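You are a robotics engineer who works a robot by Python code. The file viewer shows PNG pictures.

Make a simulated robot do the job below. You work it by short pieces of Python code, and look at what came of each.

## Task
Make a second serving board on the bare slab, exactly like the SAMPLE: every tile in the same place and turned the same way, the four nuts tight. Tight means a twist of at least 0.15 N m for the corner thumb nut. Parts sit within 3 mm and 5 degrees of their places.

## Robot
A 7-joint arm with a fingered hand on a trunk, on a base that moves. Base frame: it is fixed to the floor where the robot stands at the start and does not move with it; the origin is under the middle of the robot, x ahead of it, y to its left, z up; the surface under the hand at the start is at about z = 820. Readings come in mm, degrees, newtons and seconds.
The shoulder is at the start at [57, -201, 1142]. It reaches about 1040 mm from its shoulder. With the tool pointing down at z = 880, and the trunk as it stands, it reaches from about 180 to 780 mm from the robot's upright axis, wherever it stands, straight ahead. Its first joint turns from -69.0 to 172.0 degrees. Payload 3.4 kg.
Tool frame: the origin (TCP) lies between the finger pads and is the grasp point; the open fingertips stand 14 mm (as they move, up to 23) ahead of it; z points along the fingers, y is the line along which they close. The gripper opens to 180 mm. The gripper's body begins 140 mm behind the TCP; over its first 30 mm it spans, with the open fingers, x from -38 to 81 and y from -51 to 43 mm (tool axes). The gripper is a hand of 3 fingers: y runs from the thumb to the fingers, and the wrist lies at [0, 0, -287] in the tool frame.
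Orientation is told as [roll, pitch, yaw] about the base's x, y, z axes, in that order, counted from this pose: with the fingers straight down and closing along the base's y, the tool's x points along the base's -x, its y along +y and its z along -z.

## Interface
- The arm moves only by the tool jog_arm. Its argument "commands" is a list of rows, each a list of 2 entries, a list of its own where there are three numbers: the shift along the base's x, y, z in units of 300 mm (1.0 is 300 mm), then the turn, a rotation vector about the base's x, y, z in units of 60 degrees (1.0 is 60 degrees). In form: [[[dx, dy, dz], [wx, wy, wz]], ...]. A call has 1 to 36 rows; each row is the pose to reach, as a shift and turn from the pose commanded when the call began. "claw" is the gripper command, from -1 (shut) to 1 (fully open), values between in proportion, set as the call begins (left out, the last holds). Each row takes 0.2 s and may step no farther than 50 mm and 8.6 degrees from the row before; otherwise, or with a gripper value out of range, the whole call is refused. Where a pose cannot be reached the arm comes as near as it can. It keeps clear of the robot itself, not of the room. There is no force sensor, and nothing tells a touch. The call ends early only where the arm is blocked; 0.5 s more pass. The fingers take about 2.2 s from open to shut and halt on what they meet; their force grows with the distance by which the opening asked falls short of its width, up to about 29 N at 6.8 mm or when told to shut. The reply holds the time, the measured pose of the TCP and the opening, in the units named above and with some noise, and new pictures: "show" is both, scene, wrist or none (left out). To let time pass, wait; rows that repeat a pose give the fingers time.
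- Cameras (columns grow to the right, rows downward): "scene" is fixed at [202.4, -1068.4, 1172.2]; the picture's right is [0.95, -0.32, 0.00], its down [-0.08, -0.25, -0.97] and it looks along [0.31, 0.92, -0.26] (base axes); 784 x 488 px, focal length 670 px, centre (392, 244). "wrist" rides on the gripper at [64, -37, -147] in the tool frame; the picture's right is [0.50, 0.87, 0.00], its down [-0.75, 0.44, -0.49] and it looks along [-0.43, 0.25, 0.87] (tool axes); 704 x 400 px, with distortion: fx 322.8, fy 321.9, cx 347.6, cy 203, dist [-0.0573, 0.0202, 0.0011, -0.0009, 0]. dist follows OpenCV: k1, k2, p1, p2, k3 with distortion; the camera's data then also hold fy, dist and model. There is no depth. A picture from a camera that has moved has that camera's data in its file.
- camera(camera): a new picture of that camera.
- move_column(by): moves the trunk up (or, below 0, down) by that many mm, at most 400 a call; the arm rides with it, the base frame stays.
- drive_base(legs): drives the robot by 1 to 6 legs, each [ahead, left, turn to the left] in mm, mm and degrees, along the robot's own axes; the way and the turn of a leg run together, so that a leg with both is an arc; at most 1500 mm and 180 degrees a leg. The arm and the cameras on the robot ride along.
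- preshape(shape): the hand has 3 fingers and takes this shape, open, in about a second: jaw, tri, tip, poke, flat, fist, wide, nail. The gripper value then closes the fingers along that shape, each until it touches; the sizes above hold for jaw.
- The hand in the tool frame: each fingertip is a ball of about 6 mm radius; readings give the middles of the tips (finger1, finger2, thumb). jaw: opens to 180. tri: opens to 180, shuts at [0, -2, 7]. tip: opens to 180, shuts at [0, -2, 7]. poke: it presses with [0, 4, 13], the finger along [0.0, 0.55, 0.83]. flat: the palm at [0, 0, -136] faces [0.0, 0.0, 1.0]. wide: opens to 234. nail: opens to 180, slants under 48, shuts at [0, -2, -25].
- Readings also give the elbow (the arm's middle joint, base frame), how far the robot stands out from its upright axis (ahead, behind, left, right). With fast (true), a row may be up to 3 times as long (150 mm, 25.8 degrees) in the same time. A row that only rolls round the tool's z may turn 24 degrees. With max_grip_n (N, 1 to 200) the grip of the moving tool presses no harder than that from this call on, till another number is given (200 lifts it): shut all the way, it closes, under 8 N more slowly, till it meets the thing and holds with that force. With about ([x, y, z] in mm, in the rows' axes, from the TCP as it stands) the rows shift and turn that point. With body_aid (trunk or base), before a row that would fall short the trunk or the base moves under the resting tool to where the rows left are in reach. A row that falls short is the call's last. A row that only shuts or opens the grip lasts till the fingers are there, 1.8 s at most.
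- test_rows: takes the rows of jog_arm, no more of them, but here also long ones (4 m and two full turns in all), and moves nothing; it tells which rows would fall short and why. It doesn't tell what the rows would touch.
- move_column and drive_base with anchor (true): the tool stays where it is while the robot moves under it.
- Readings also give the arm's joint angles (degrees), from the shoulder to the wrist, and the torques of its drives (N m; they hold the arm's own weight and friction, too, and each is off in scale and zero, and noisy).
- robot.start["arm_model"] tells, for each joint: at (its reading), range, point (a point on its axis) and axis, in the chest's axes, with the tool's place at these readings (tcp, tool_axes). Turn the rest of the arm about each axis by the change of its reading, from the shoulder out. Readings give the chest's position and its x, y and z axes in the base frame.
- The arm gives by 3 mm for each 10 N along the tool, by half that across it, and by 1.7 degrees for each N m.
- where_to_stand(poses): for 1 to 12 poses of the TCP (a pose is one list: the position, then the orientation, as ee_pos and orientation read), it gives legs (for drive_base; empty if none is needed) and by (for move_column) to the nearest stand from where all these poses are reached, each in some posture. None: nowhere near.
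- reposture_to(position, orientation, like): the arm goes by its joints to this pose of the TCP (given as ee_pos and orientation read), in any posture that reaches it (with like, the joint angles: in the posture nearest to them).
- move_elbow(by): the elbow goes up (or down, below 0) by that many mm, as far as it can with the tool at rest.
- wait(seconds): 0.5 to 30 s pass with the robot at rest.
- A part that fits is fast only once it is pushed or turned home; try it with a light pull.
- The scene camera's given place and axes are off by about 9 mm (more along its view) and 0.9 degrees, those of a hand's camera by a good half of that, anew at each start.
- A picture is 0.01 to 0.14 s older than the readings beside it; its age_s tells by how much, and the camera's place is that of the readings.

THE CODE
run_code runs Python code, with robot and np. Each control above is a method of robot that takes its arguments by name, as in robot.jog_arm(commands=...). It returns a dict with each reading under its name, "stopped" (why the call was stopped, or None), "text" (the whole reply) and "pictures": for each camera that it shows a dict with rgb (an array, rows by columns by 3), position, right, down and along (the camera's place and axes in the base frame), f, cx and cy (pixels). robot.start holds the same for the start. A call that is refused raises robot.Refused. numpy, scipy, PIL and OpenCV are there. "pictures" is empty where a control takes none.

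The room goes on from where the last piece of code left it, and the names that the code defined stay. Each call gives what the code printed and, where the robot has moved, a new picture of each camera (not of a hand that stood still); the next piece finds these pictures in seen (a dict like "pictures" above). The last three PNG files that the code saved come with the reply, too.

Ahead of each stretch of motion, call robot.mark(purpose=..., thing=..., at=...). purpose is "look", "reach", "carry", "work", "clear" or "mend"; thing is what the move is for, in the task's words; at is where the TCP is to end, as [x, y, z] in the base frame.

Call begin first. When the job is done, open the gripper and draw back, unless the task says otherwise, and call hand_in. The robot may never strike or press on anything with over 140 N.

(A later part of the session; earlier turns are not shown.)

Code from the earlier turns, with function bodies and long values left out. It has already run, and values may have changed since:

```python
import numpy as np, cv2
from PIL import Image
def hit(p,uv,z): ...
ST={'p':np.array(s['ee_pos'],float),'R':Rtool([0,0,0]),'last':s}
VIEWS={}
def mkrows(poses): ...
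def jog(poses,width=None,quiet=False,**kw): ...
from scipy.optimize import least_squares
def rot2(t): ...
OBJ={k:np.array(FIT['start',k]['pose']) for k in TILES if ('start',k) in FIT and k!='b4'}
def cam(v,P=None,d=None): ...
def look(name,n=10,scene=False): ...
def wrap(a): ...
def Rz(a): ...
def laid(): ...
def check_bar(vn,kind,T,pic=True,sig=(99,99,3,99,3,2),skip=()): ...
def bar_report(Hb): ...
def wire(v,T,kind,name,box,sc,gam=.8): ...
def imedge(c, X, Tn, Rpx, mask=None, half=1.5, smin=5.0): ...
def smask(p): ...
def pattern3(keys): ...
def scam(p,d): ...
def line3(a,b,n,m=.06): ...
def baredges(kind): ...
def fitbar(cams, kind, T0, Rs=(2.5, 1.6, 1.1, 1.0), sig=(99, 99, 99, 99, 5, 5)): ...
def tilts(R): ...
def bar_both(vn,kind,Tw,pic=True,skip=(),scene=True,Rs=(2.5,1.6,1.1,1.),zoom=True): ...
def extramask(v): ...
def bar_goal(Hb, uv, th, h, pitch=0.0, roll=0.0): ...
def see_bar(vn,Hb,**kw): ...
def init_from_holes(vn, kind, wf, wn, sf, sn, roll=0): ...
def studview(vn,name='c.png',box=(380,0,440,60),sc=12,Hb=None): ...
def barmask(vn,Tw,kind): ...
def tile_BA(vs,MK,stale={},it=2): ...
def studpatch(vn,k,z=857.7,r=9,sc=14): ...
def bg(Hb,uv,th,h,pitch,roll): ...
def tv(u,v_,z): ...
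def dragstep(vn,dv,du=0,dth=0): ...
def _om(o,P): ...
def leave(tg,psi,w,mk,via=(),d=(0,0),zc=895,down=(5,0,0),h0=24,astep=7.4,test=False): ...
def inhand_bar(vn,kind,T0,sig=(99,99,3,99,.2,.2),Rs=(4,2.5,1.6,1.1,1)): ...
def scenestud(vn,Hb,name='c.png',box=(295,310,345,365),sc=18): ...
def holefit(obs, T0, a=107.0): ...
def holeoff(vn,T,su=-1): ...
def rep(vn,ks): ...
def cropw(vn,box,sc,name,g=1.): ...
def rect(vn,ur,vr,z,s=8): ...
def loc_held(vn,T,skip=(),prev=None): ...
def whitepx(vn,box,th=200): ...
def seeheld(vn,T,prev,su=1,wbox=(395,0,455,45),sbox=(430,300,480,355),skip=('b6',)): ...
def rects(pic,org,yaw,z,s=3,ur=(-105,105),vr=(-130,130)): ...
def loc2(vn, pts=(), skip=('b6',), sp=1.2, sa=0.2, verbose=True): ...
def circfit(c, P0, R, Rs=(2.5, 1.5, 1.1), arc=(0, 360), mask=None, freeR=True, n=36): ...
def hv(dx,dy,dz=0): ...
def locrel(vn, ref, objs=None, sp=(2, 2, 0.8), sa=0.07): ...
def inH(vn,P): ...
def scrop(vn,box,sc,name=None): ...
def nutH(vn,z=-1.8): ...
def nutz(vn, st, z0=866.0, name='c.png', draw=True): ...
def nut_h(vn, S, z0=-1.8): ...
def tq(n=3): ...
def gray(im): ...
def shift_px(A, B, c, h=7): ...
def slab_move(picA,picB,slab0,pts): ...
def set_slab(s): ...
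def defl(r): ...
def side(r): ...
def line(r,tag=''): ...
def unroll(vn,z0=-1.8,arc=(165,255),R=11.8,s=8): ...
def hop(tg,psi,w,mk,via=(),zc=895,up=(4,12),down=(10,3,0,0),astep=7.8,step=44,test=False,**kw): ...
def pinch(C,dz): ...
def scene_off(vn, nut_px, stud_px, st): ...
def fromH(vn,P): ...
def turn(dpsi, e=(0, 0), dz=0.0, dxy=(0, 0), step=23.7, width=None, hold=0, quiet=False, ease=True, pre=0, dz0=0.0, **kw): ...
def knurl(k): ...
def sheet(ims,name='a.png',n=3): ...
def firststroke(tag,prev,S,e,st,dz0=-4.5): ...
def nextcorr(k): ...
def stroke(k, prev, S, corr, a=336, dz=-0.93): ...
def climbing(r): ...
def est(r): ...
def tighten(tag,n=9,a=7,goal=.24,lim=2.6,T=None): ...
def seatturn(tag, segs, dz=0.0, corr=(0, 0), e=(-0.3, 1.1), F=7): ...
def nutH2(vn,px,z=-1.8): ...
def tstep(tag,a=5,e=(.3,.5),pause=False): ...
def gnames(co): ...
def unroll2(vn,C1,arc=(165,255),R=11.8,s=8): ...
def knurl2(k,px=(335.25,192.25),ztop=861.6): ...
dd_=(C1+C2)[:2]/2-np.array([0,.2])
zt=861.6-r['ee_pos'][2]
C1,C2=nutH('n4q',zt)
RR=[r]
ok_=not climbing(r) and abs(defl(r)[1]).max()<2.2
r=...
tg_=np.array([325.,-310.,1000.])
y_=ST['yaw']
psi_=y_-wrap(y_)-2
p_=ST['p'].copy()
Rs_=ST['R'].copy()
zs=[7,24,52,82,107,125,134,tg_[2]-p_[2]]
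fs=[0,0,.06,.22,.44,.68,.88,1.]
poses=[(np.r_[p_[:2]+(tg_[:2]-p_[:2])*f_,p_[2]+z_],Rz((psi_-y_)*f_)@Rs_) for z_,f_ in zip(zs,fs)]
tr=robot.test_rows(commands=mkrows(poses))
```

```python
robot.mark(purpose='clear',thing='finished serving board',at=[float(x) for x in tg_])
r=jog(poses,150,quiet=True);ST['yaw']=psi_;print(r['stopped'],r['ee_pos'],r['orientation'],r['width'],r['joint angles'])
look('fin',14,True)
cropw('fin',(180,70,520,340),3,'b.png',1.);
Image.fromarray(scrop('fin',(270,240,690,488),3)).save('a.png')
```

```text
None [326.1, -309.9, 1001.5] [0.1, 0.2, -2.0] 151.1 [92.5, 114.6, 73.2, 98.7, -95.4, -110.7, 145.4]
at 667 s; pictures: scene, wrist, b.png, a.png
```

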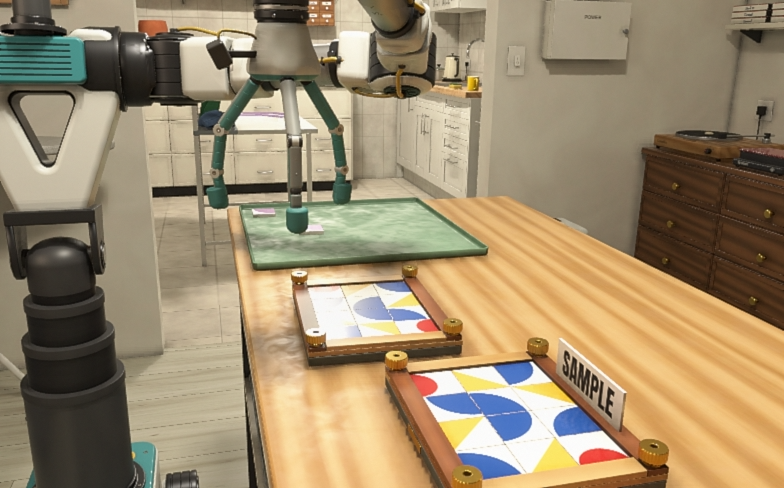

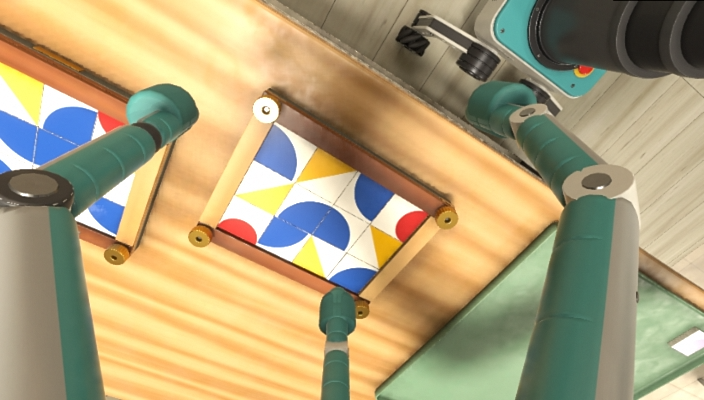

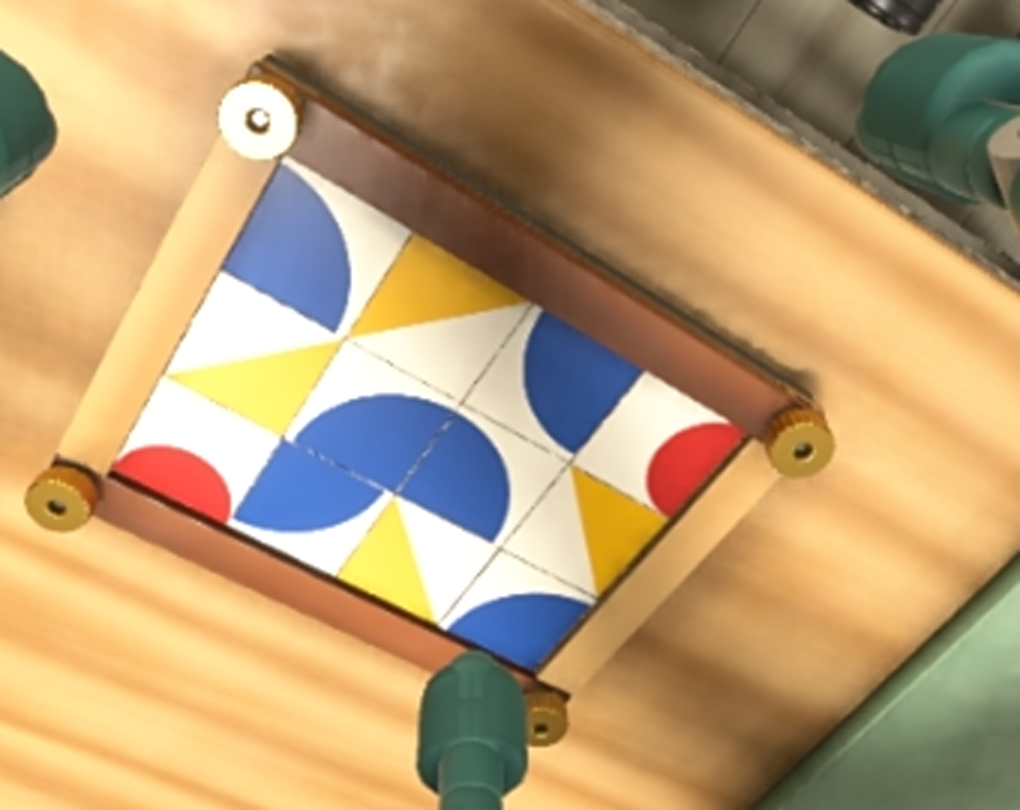

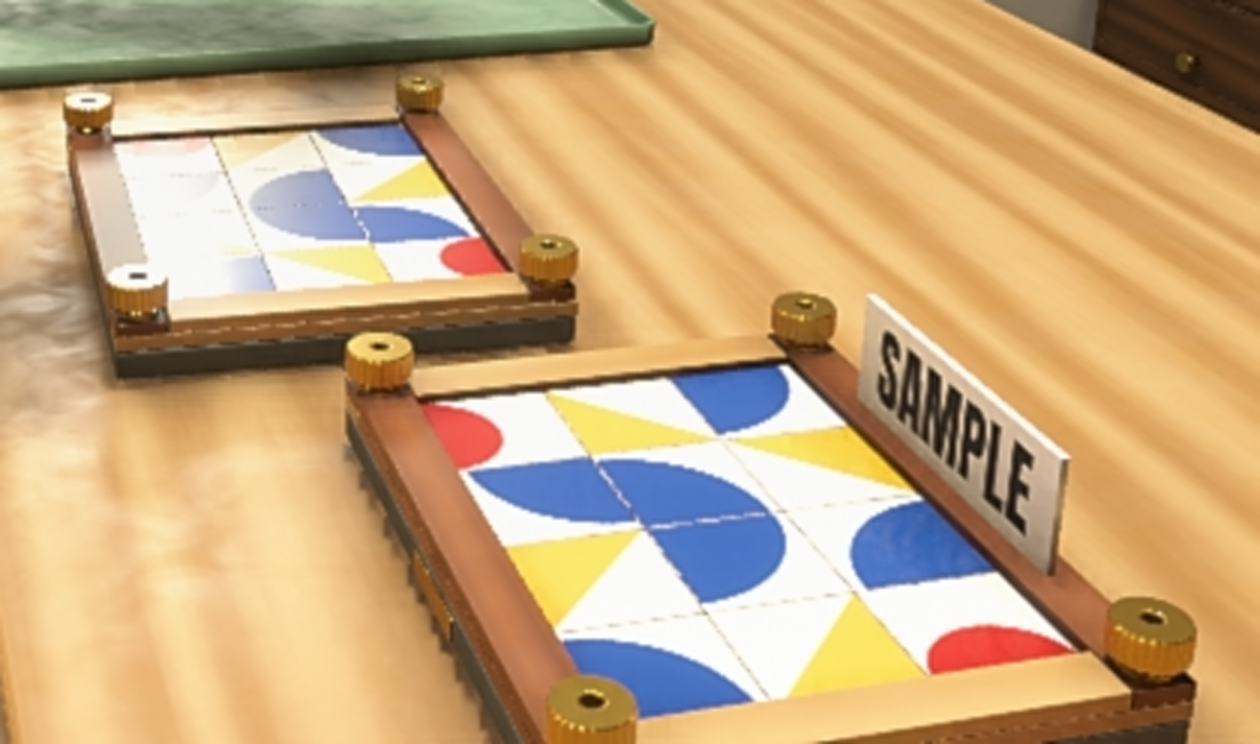

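```python
v=VIEWS['fin'];c=cam(v)
pxs=dict(nr=(180+258/3-.33,70+119/3-.33),nl=(180+802/3-.33,70+451/3-.33),fr=(180+57/3-.33,70+507/3-.33),fl=(180+540/3-.33,70+728/3-.33))
P={}
for k_,px in pxs.items():
    Cc=hit(c,np.array([px]),861.6)[0]
    try:
        q,rr,m_,e_=circfit(c,Cc,11.5,Rs=(1.5,1.1),arc=(-60,120) if k_!='fl' else (10,170),freeR=False)
    except Exception as ex: q=Cc
    P[k_]=Cc;print(k_,Cc.round(1),q.round(1))
ab=dict(fl=(1,1),fr=(1,-1),nl=(-1,1),nr=(-1,-1))
so=least_squares(lambda s:np.concatenate([s[:2]+rot2(s[2])@(np.array([82.75,107])*ab[k_])-P[k_][:2] for k_ in P]),OBJ['slab'][:3]);print('board',so.x.round(1),'res',so.fun.round(1),'was',OBJ['slab'])
set_slab(so.x)
v['mask']=np.zeros_like(v['mask'])
out=rep('fin',laid())
A=rect('fin',(-105,105),(-130,130),844,3)
print([ (k_,np.round(OBJ[k_],1)) for k_ in OBJ if k_ not in laid()])
```

```text
nr [ 345.9 -370.1  861.6] [ 346.4 -370.2  861.6]
nl [ 366.6 -157.1  861.6] [ 366.8 -157.3  861.6]
fr [ 511.4 -385.3  861.6] [ 511.3 -385.5  861.6]
fl [ 531.7 -172.7  861.6] [ 531.2 -172.6  861.6]
board [ 438.9 -271.3   -5.4] res [ 0.5  0.1  0.1  0.2 -0.2 -0.3 -0.3  0.1] was [ 435.07462489 -272.73048859   -3.63219361]
    b2 [-1.0, 23.1, 1.0] | b6 [48.2, 72.7, -0.5] | b1 [-1.0, -24.3, -1.4] | y2 [-0.4, -72.5, -0.1] | y4 [-0.6, 72.0, 0.0] | y1 [48.2, 23.8, -0.2] | b5 [47.8, -24.7, -0.2] | r1 [47.9, -72.9, -0.6] | y3 [-48.2, -25.1, -0.2] | b3 [-48.3, 23.7, 0.4] | b4 [-48.8, -73.0, 0.1] | r2 [-48.7, 72.0, 0.0]
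[('p1', array([453.6, 199.6,  -5.6])), ('p2', array([383.1, 363.2,  -2.9])), ('slab', array([ 438.9, -271.3,   -5.4])), ('sample', array([ 492.1, -568.6,   -3.6])), ('n1', array([ 631.9, -198.7,    0. ])), ('n2', array([796.6, -14.9,   0. ])), ('n3', array([854.8, -85.2,   0. ])), ('n4', array([947.2,  48.3,   0. ])), ('b2old', array([479.6, 114.3, -66.1])), ('b6old', array([362.6,  51.7, -48.4])), ('b2first', array([ 441.3, -261.3,  -96. ])), ('l2', array([885.3, 332.3, -24.7])), ('d1', array([671. , 259.5, -92.4])), ('d2', array([711.9, 256.2, -92.7]))]
at 667 s; pictures: none, as the robot has not moved
```

```python
sc_=VIEWS['fin']['scene']
B=rects(sc_,OBJ['sample'][:2],OBJ['sample'][2],844)
A2=A[::-1,::-1].copy()
cv2.putText(A2,'copy (turned 180)',(150,25),0,.8,(0,0,0),2);cv2.putText(B,'sample',(250,25),0,.8,(0,0,0),2)
Image.fromarray(np.hstack([A2,B])).save('a.png')
sheet([cv2.resize(nutz('fin',s_,name=None),None,fx=.55,fy=.55,interpolation=cv2.INTER_AREA) for s_ in ('nl','fl','nr','fr')],'b.png',2)
s0=robot.start['pictures']['scene']['rgb']
Image.fromarray(np.vstack([cv2.resize(x_[185:488,220:700].astype(np.uint8),None,fx=1.8,fy=1.8,interpolation=cv2.INTER_CUBIC) for x_ in (s0,sc_['rgb'])])).save('c.png')
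```

```text
at 667 s; pictures: a.png, b.png, c.png
```

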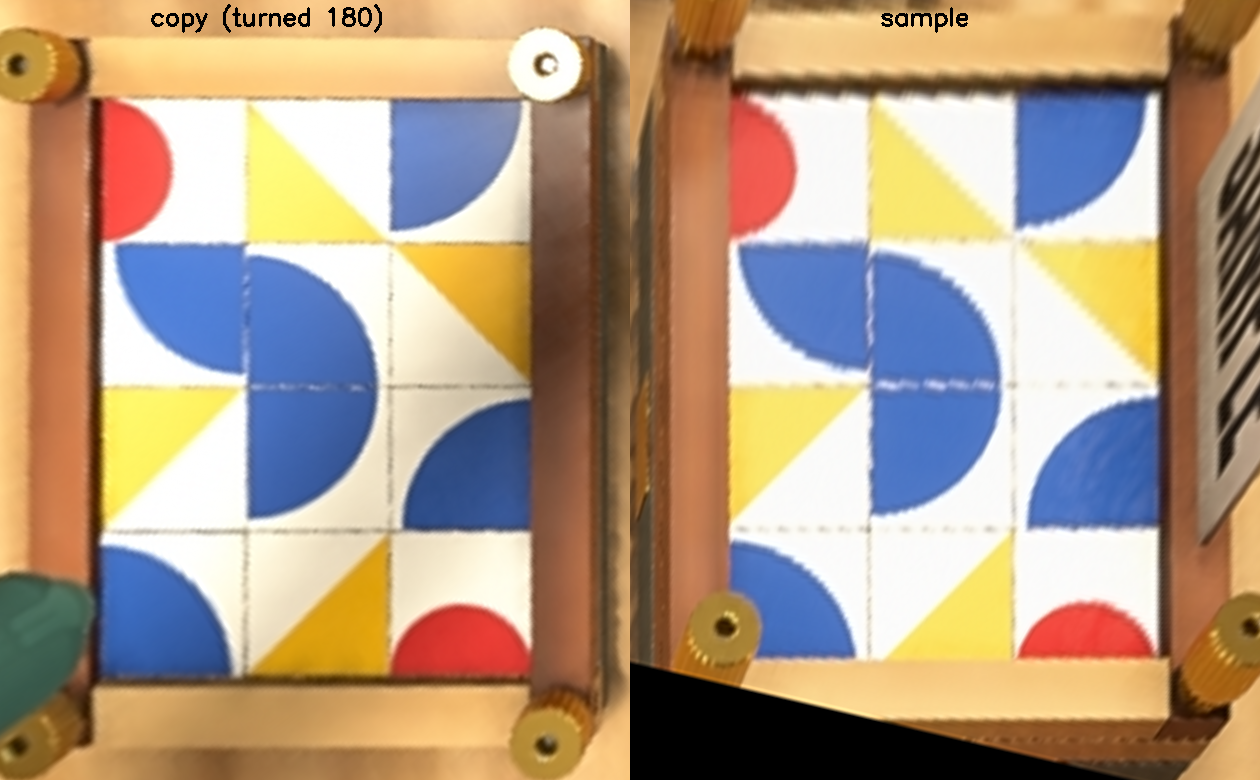

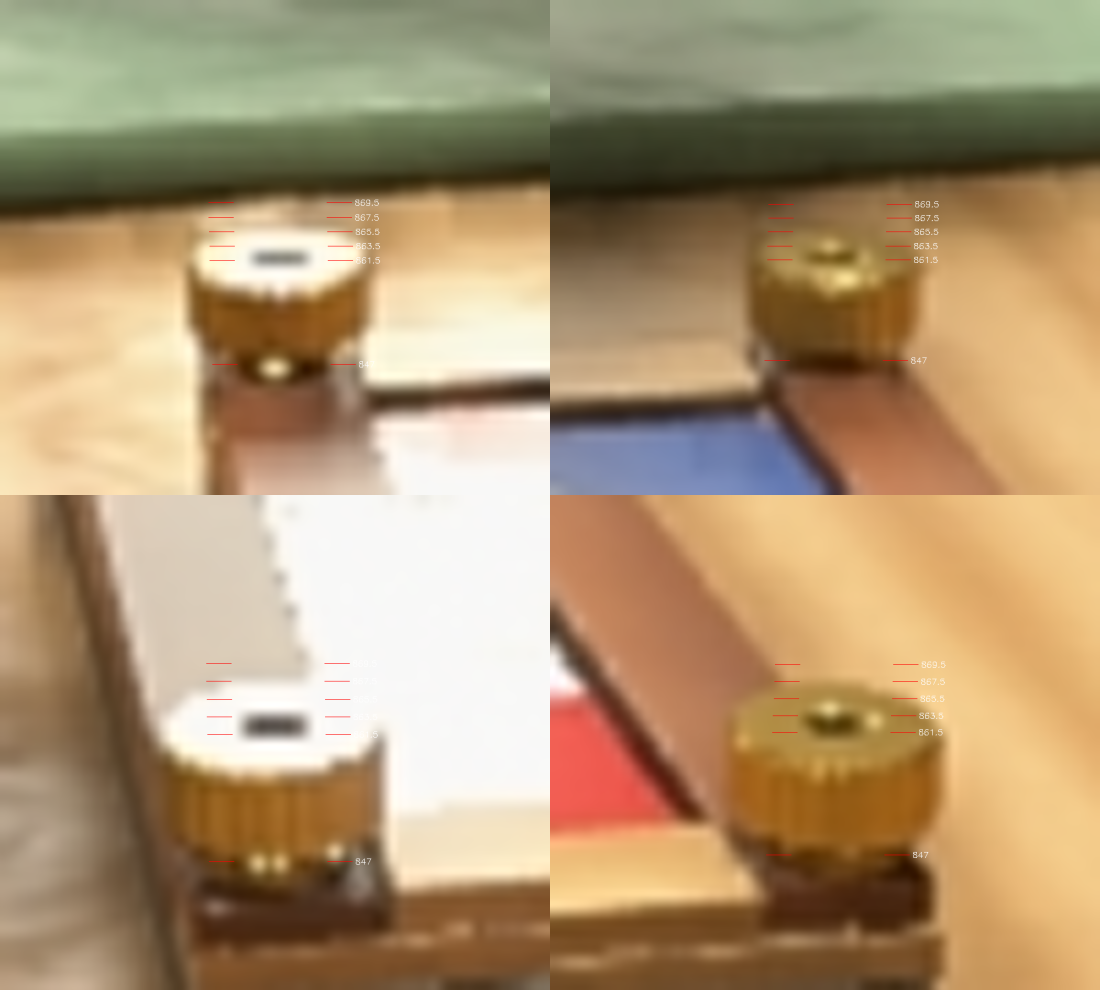

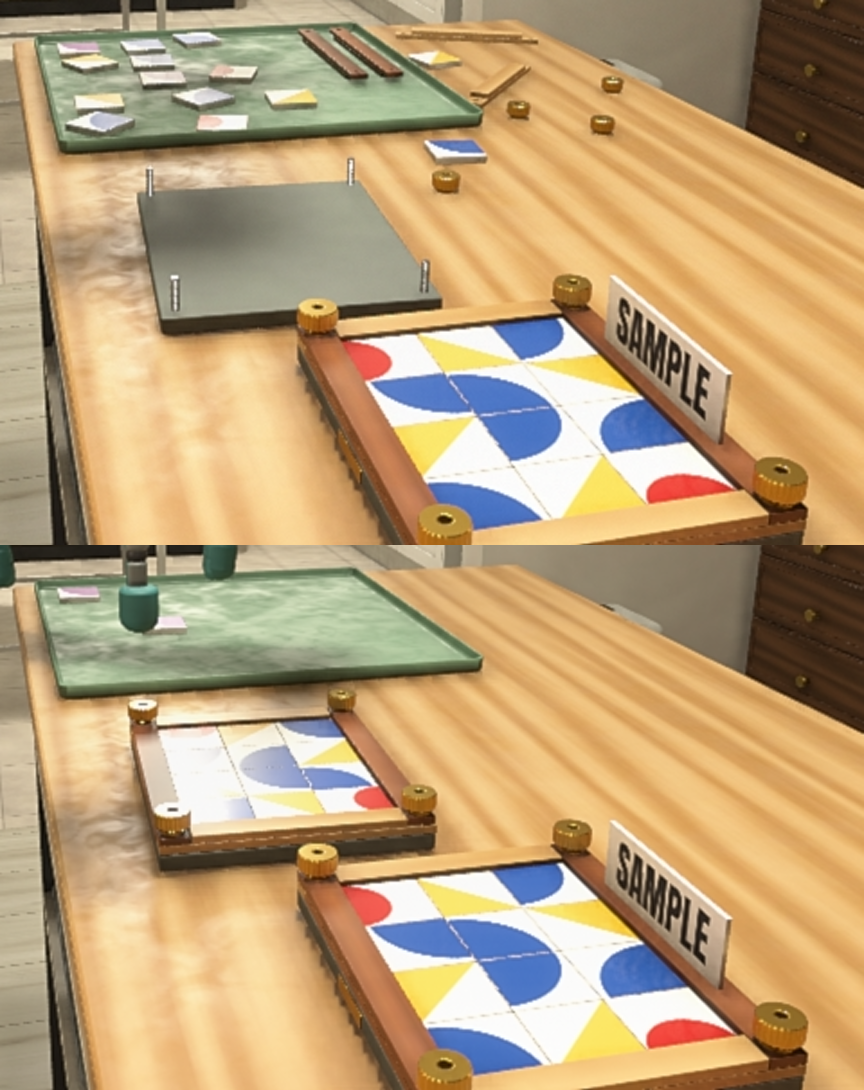

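Request:
hand_in()

```text
Handed in.
```

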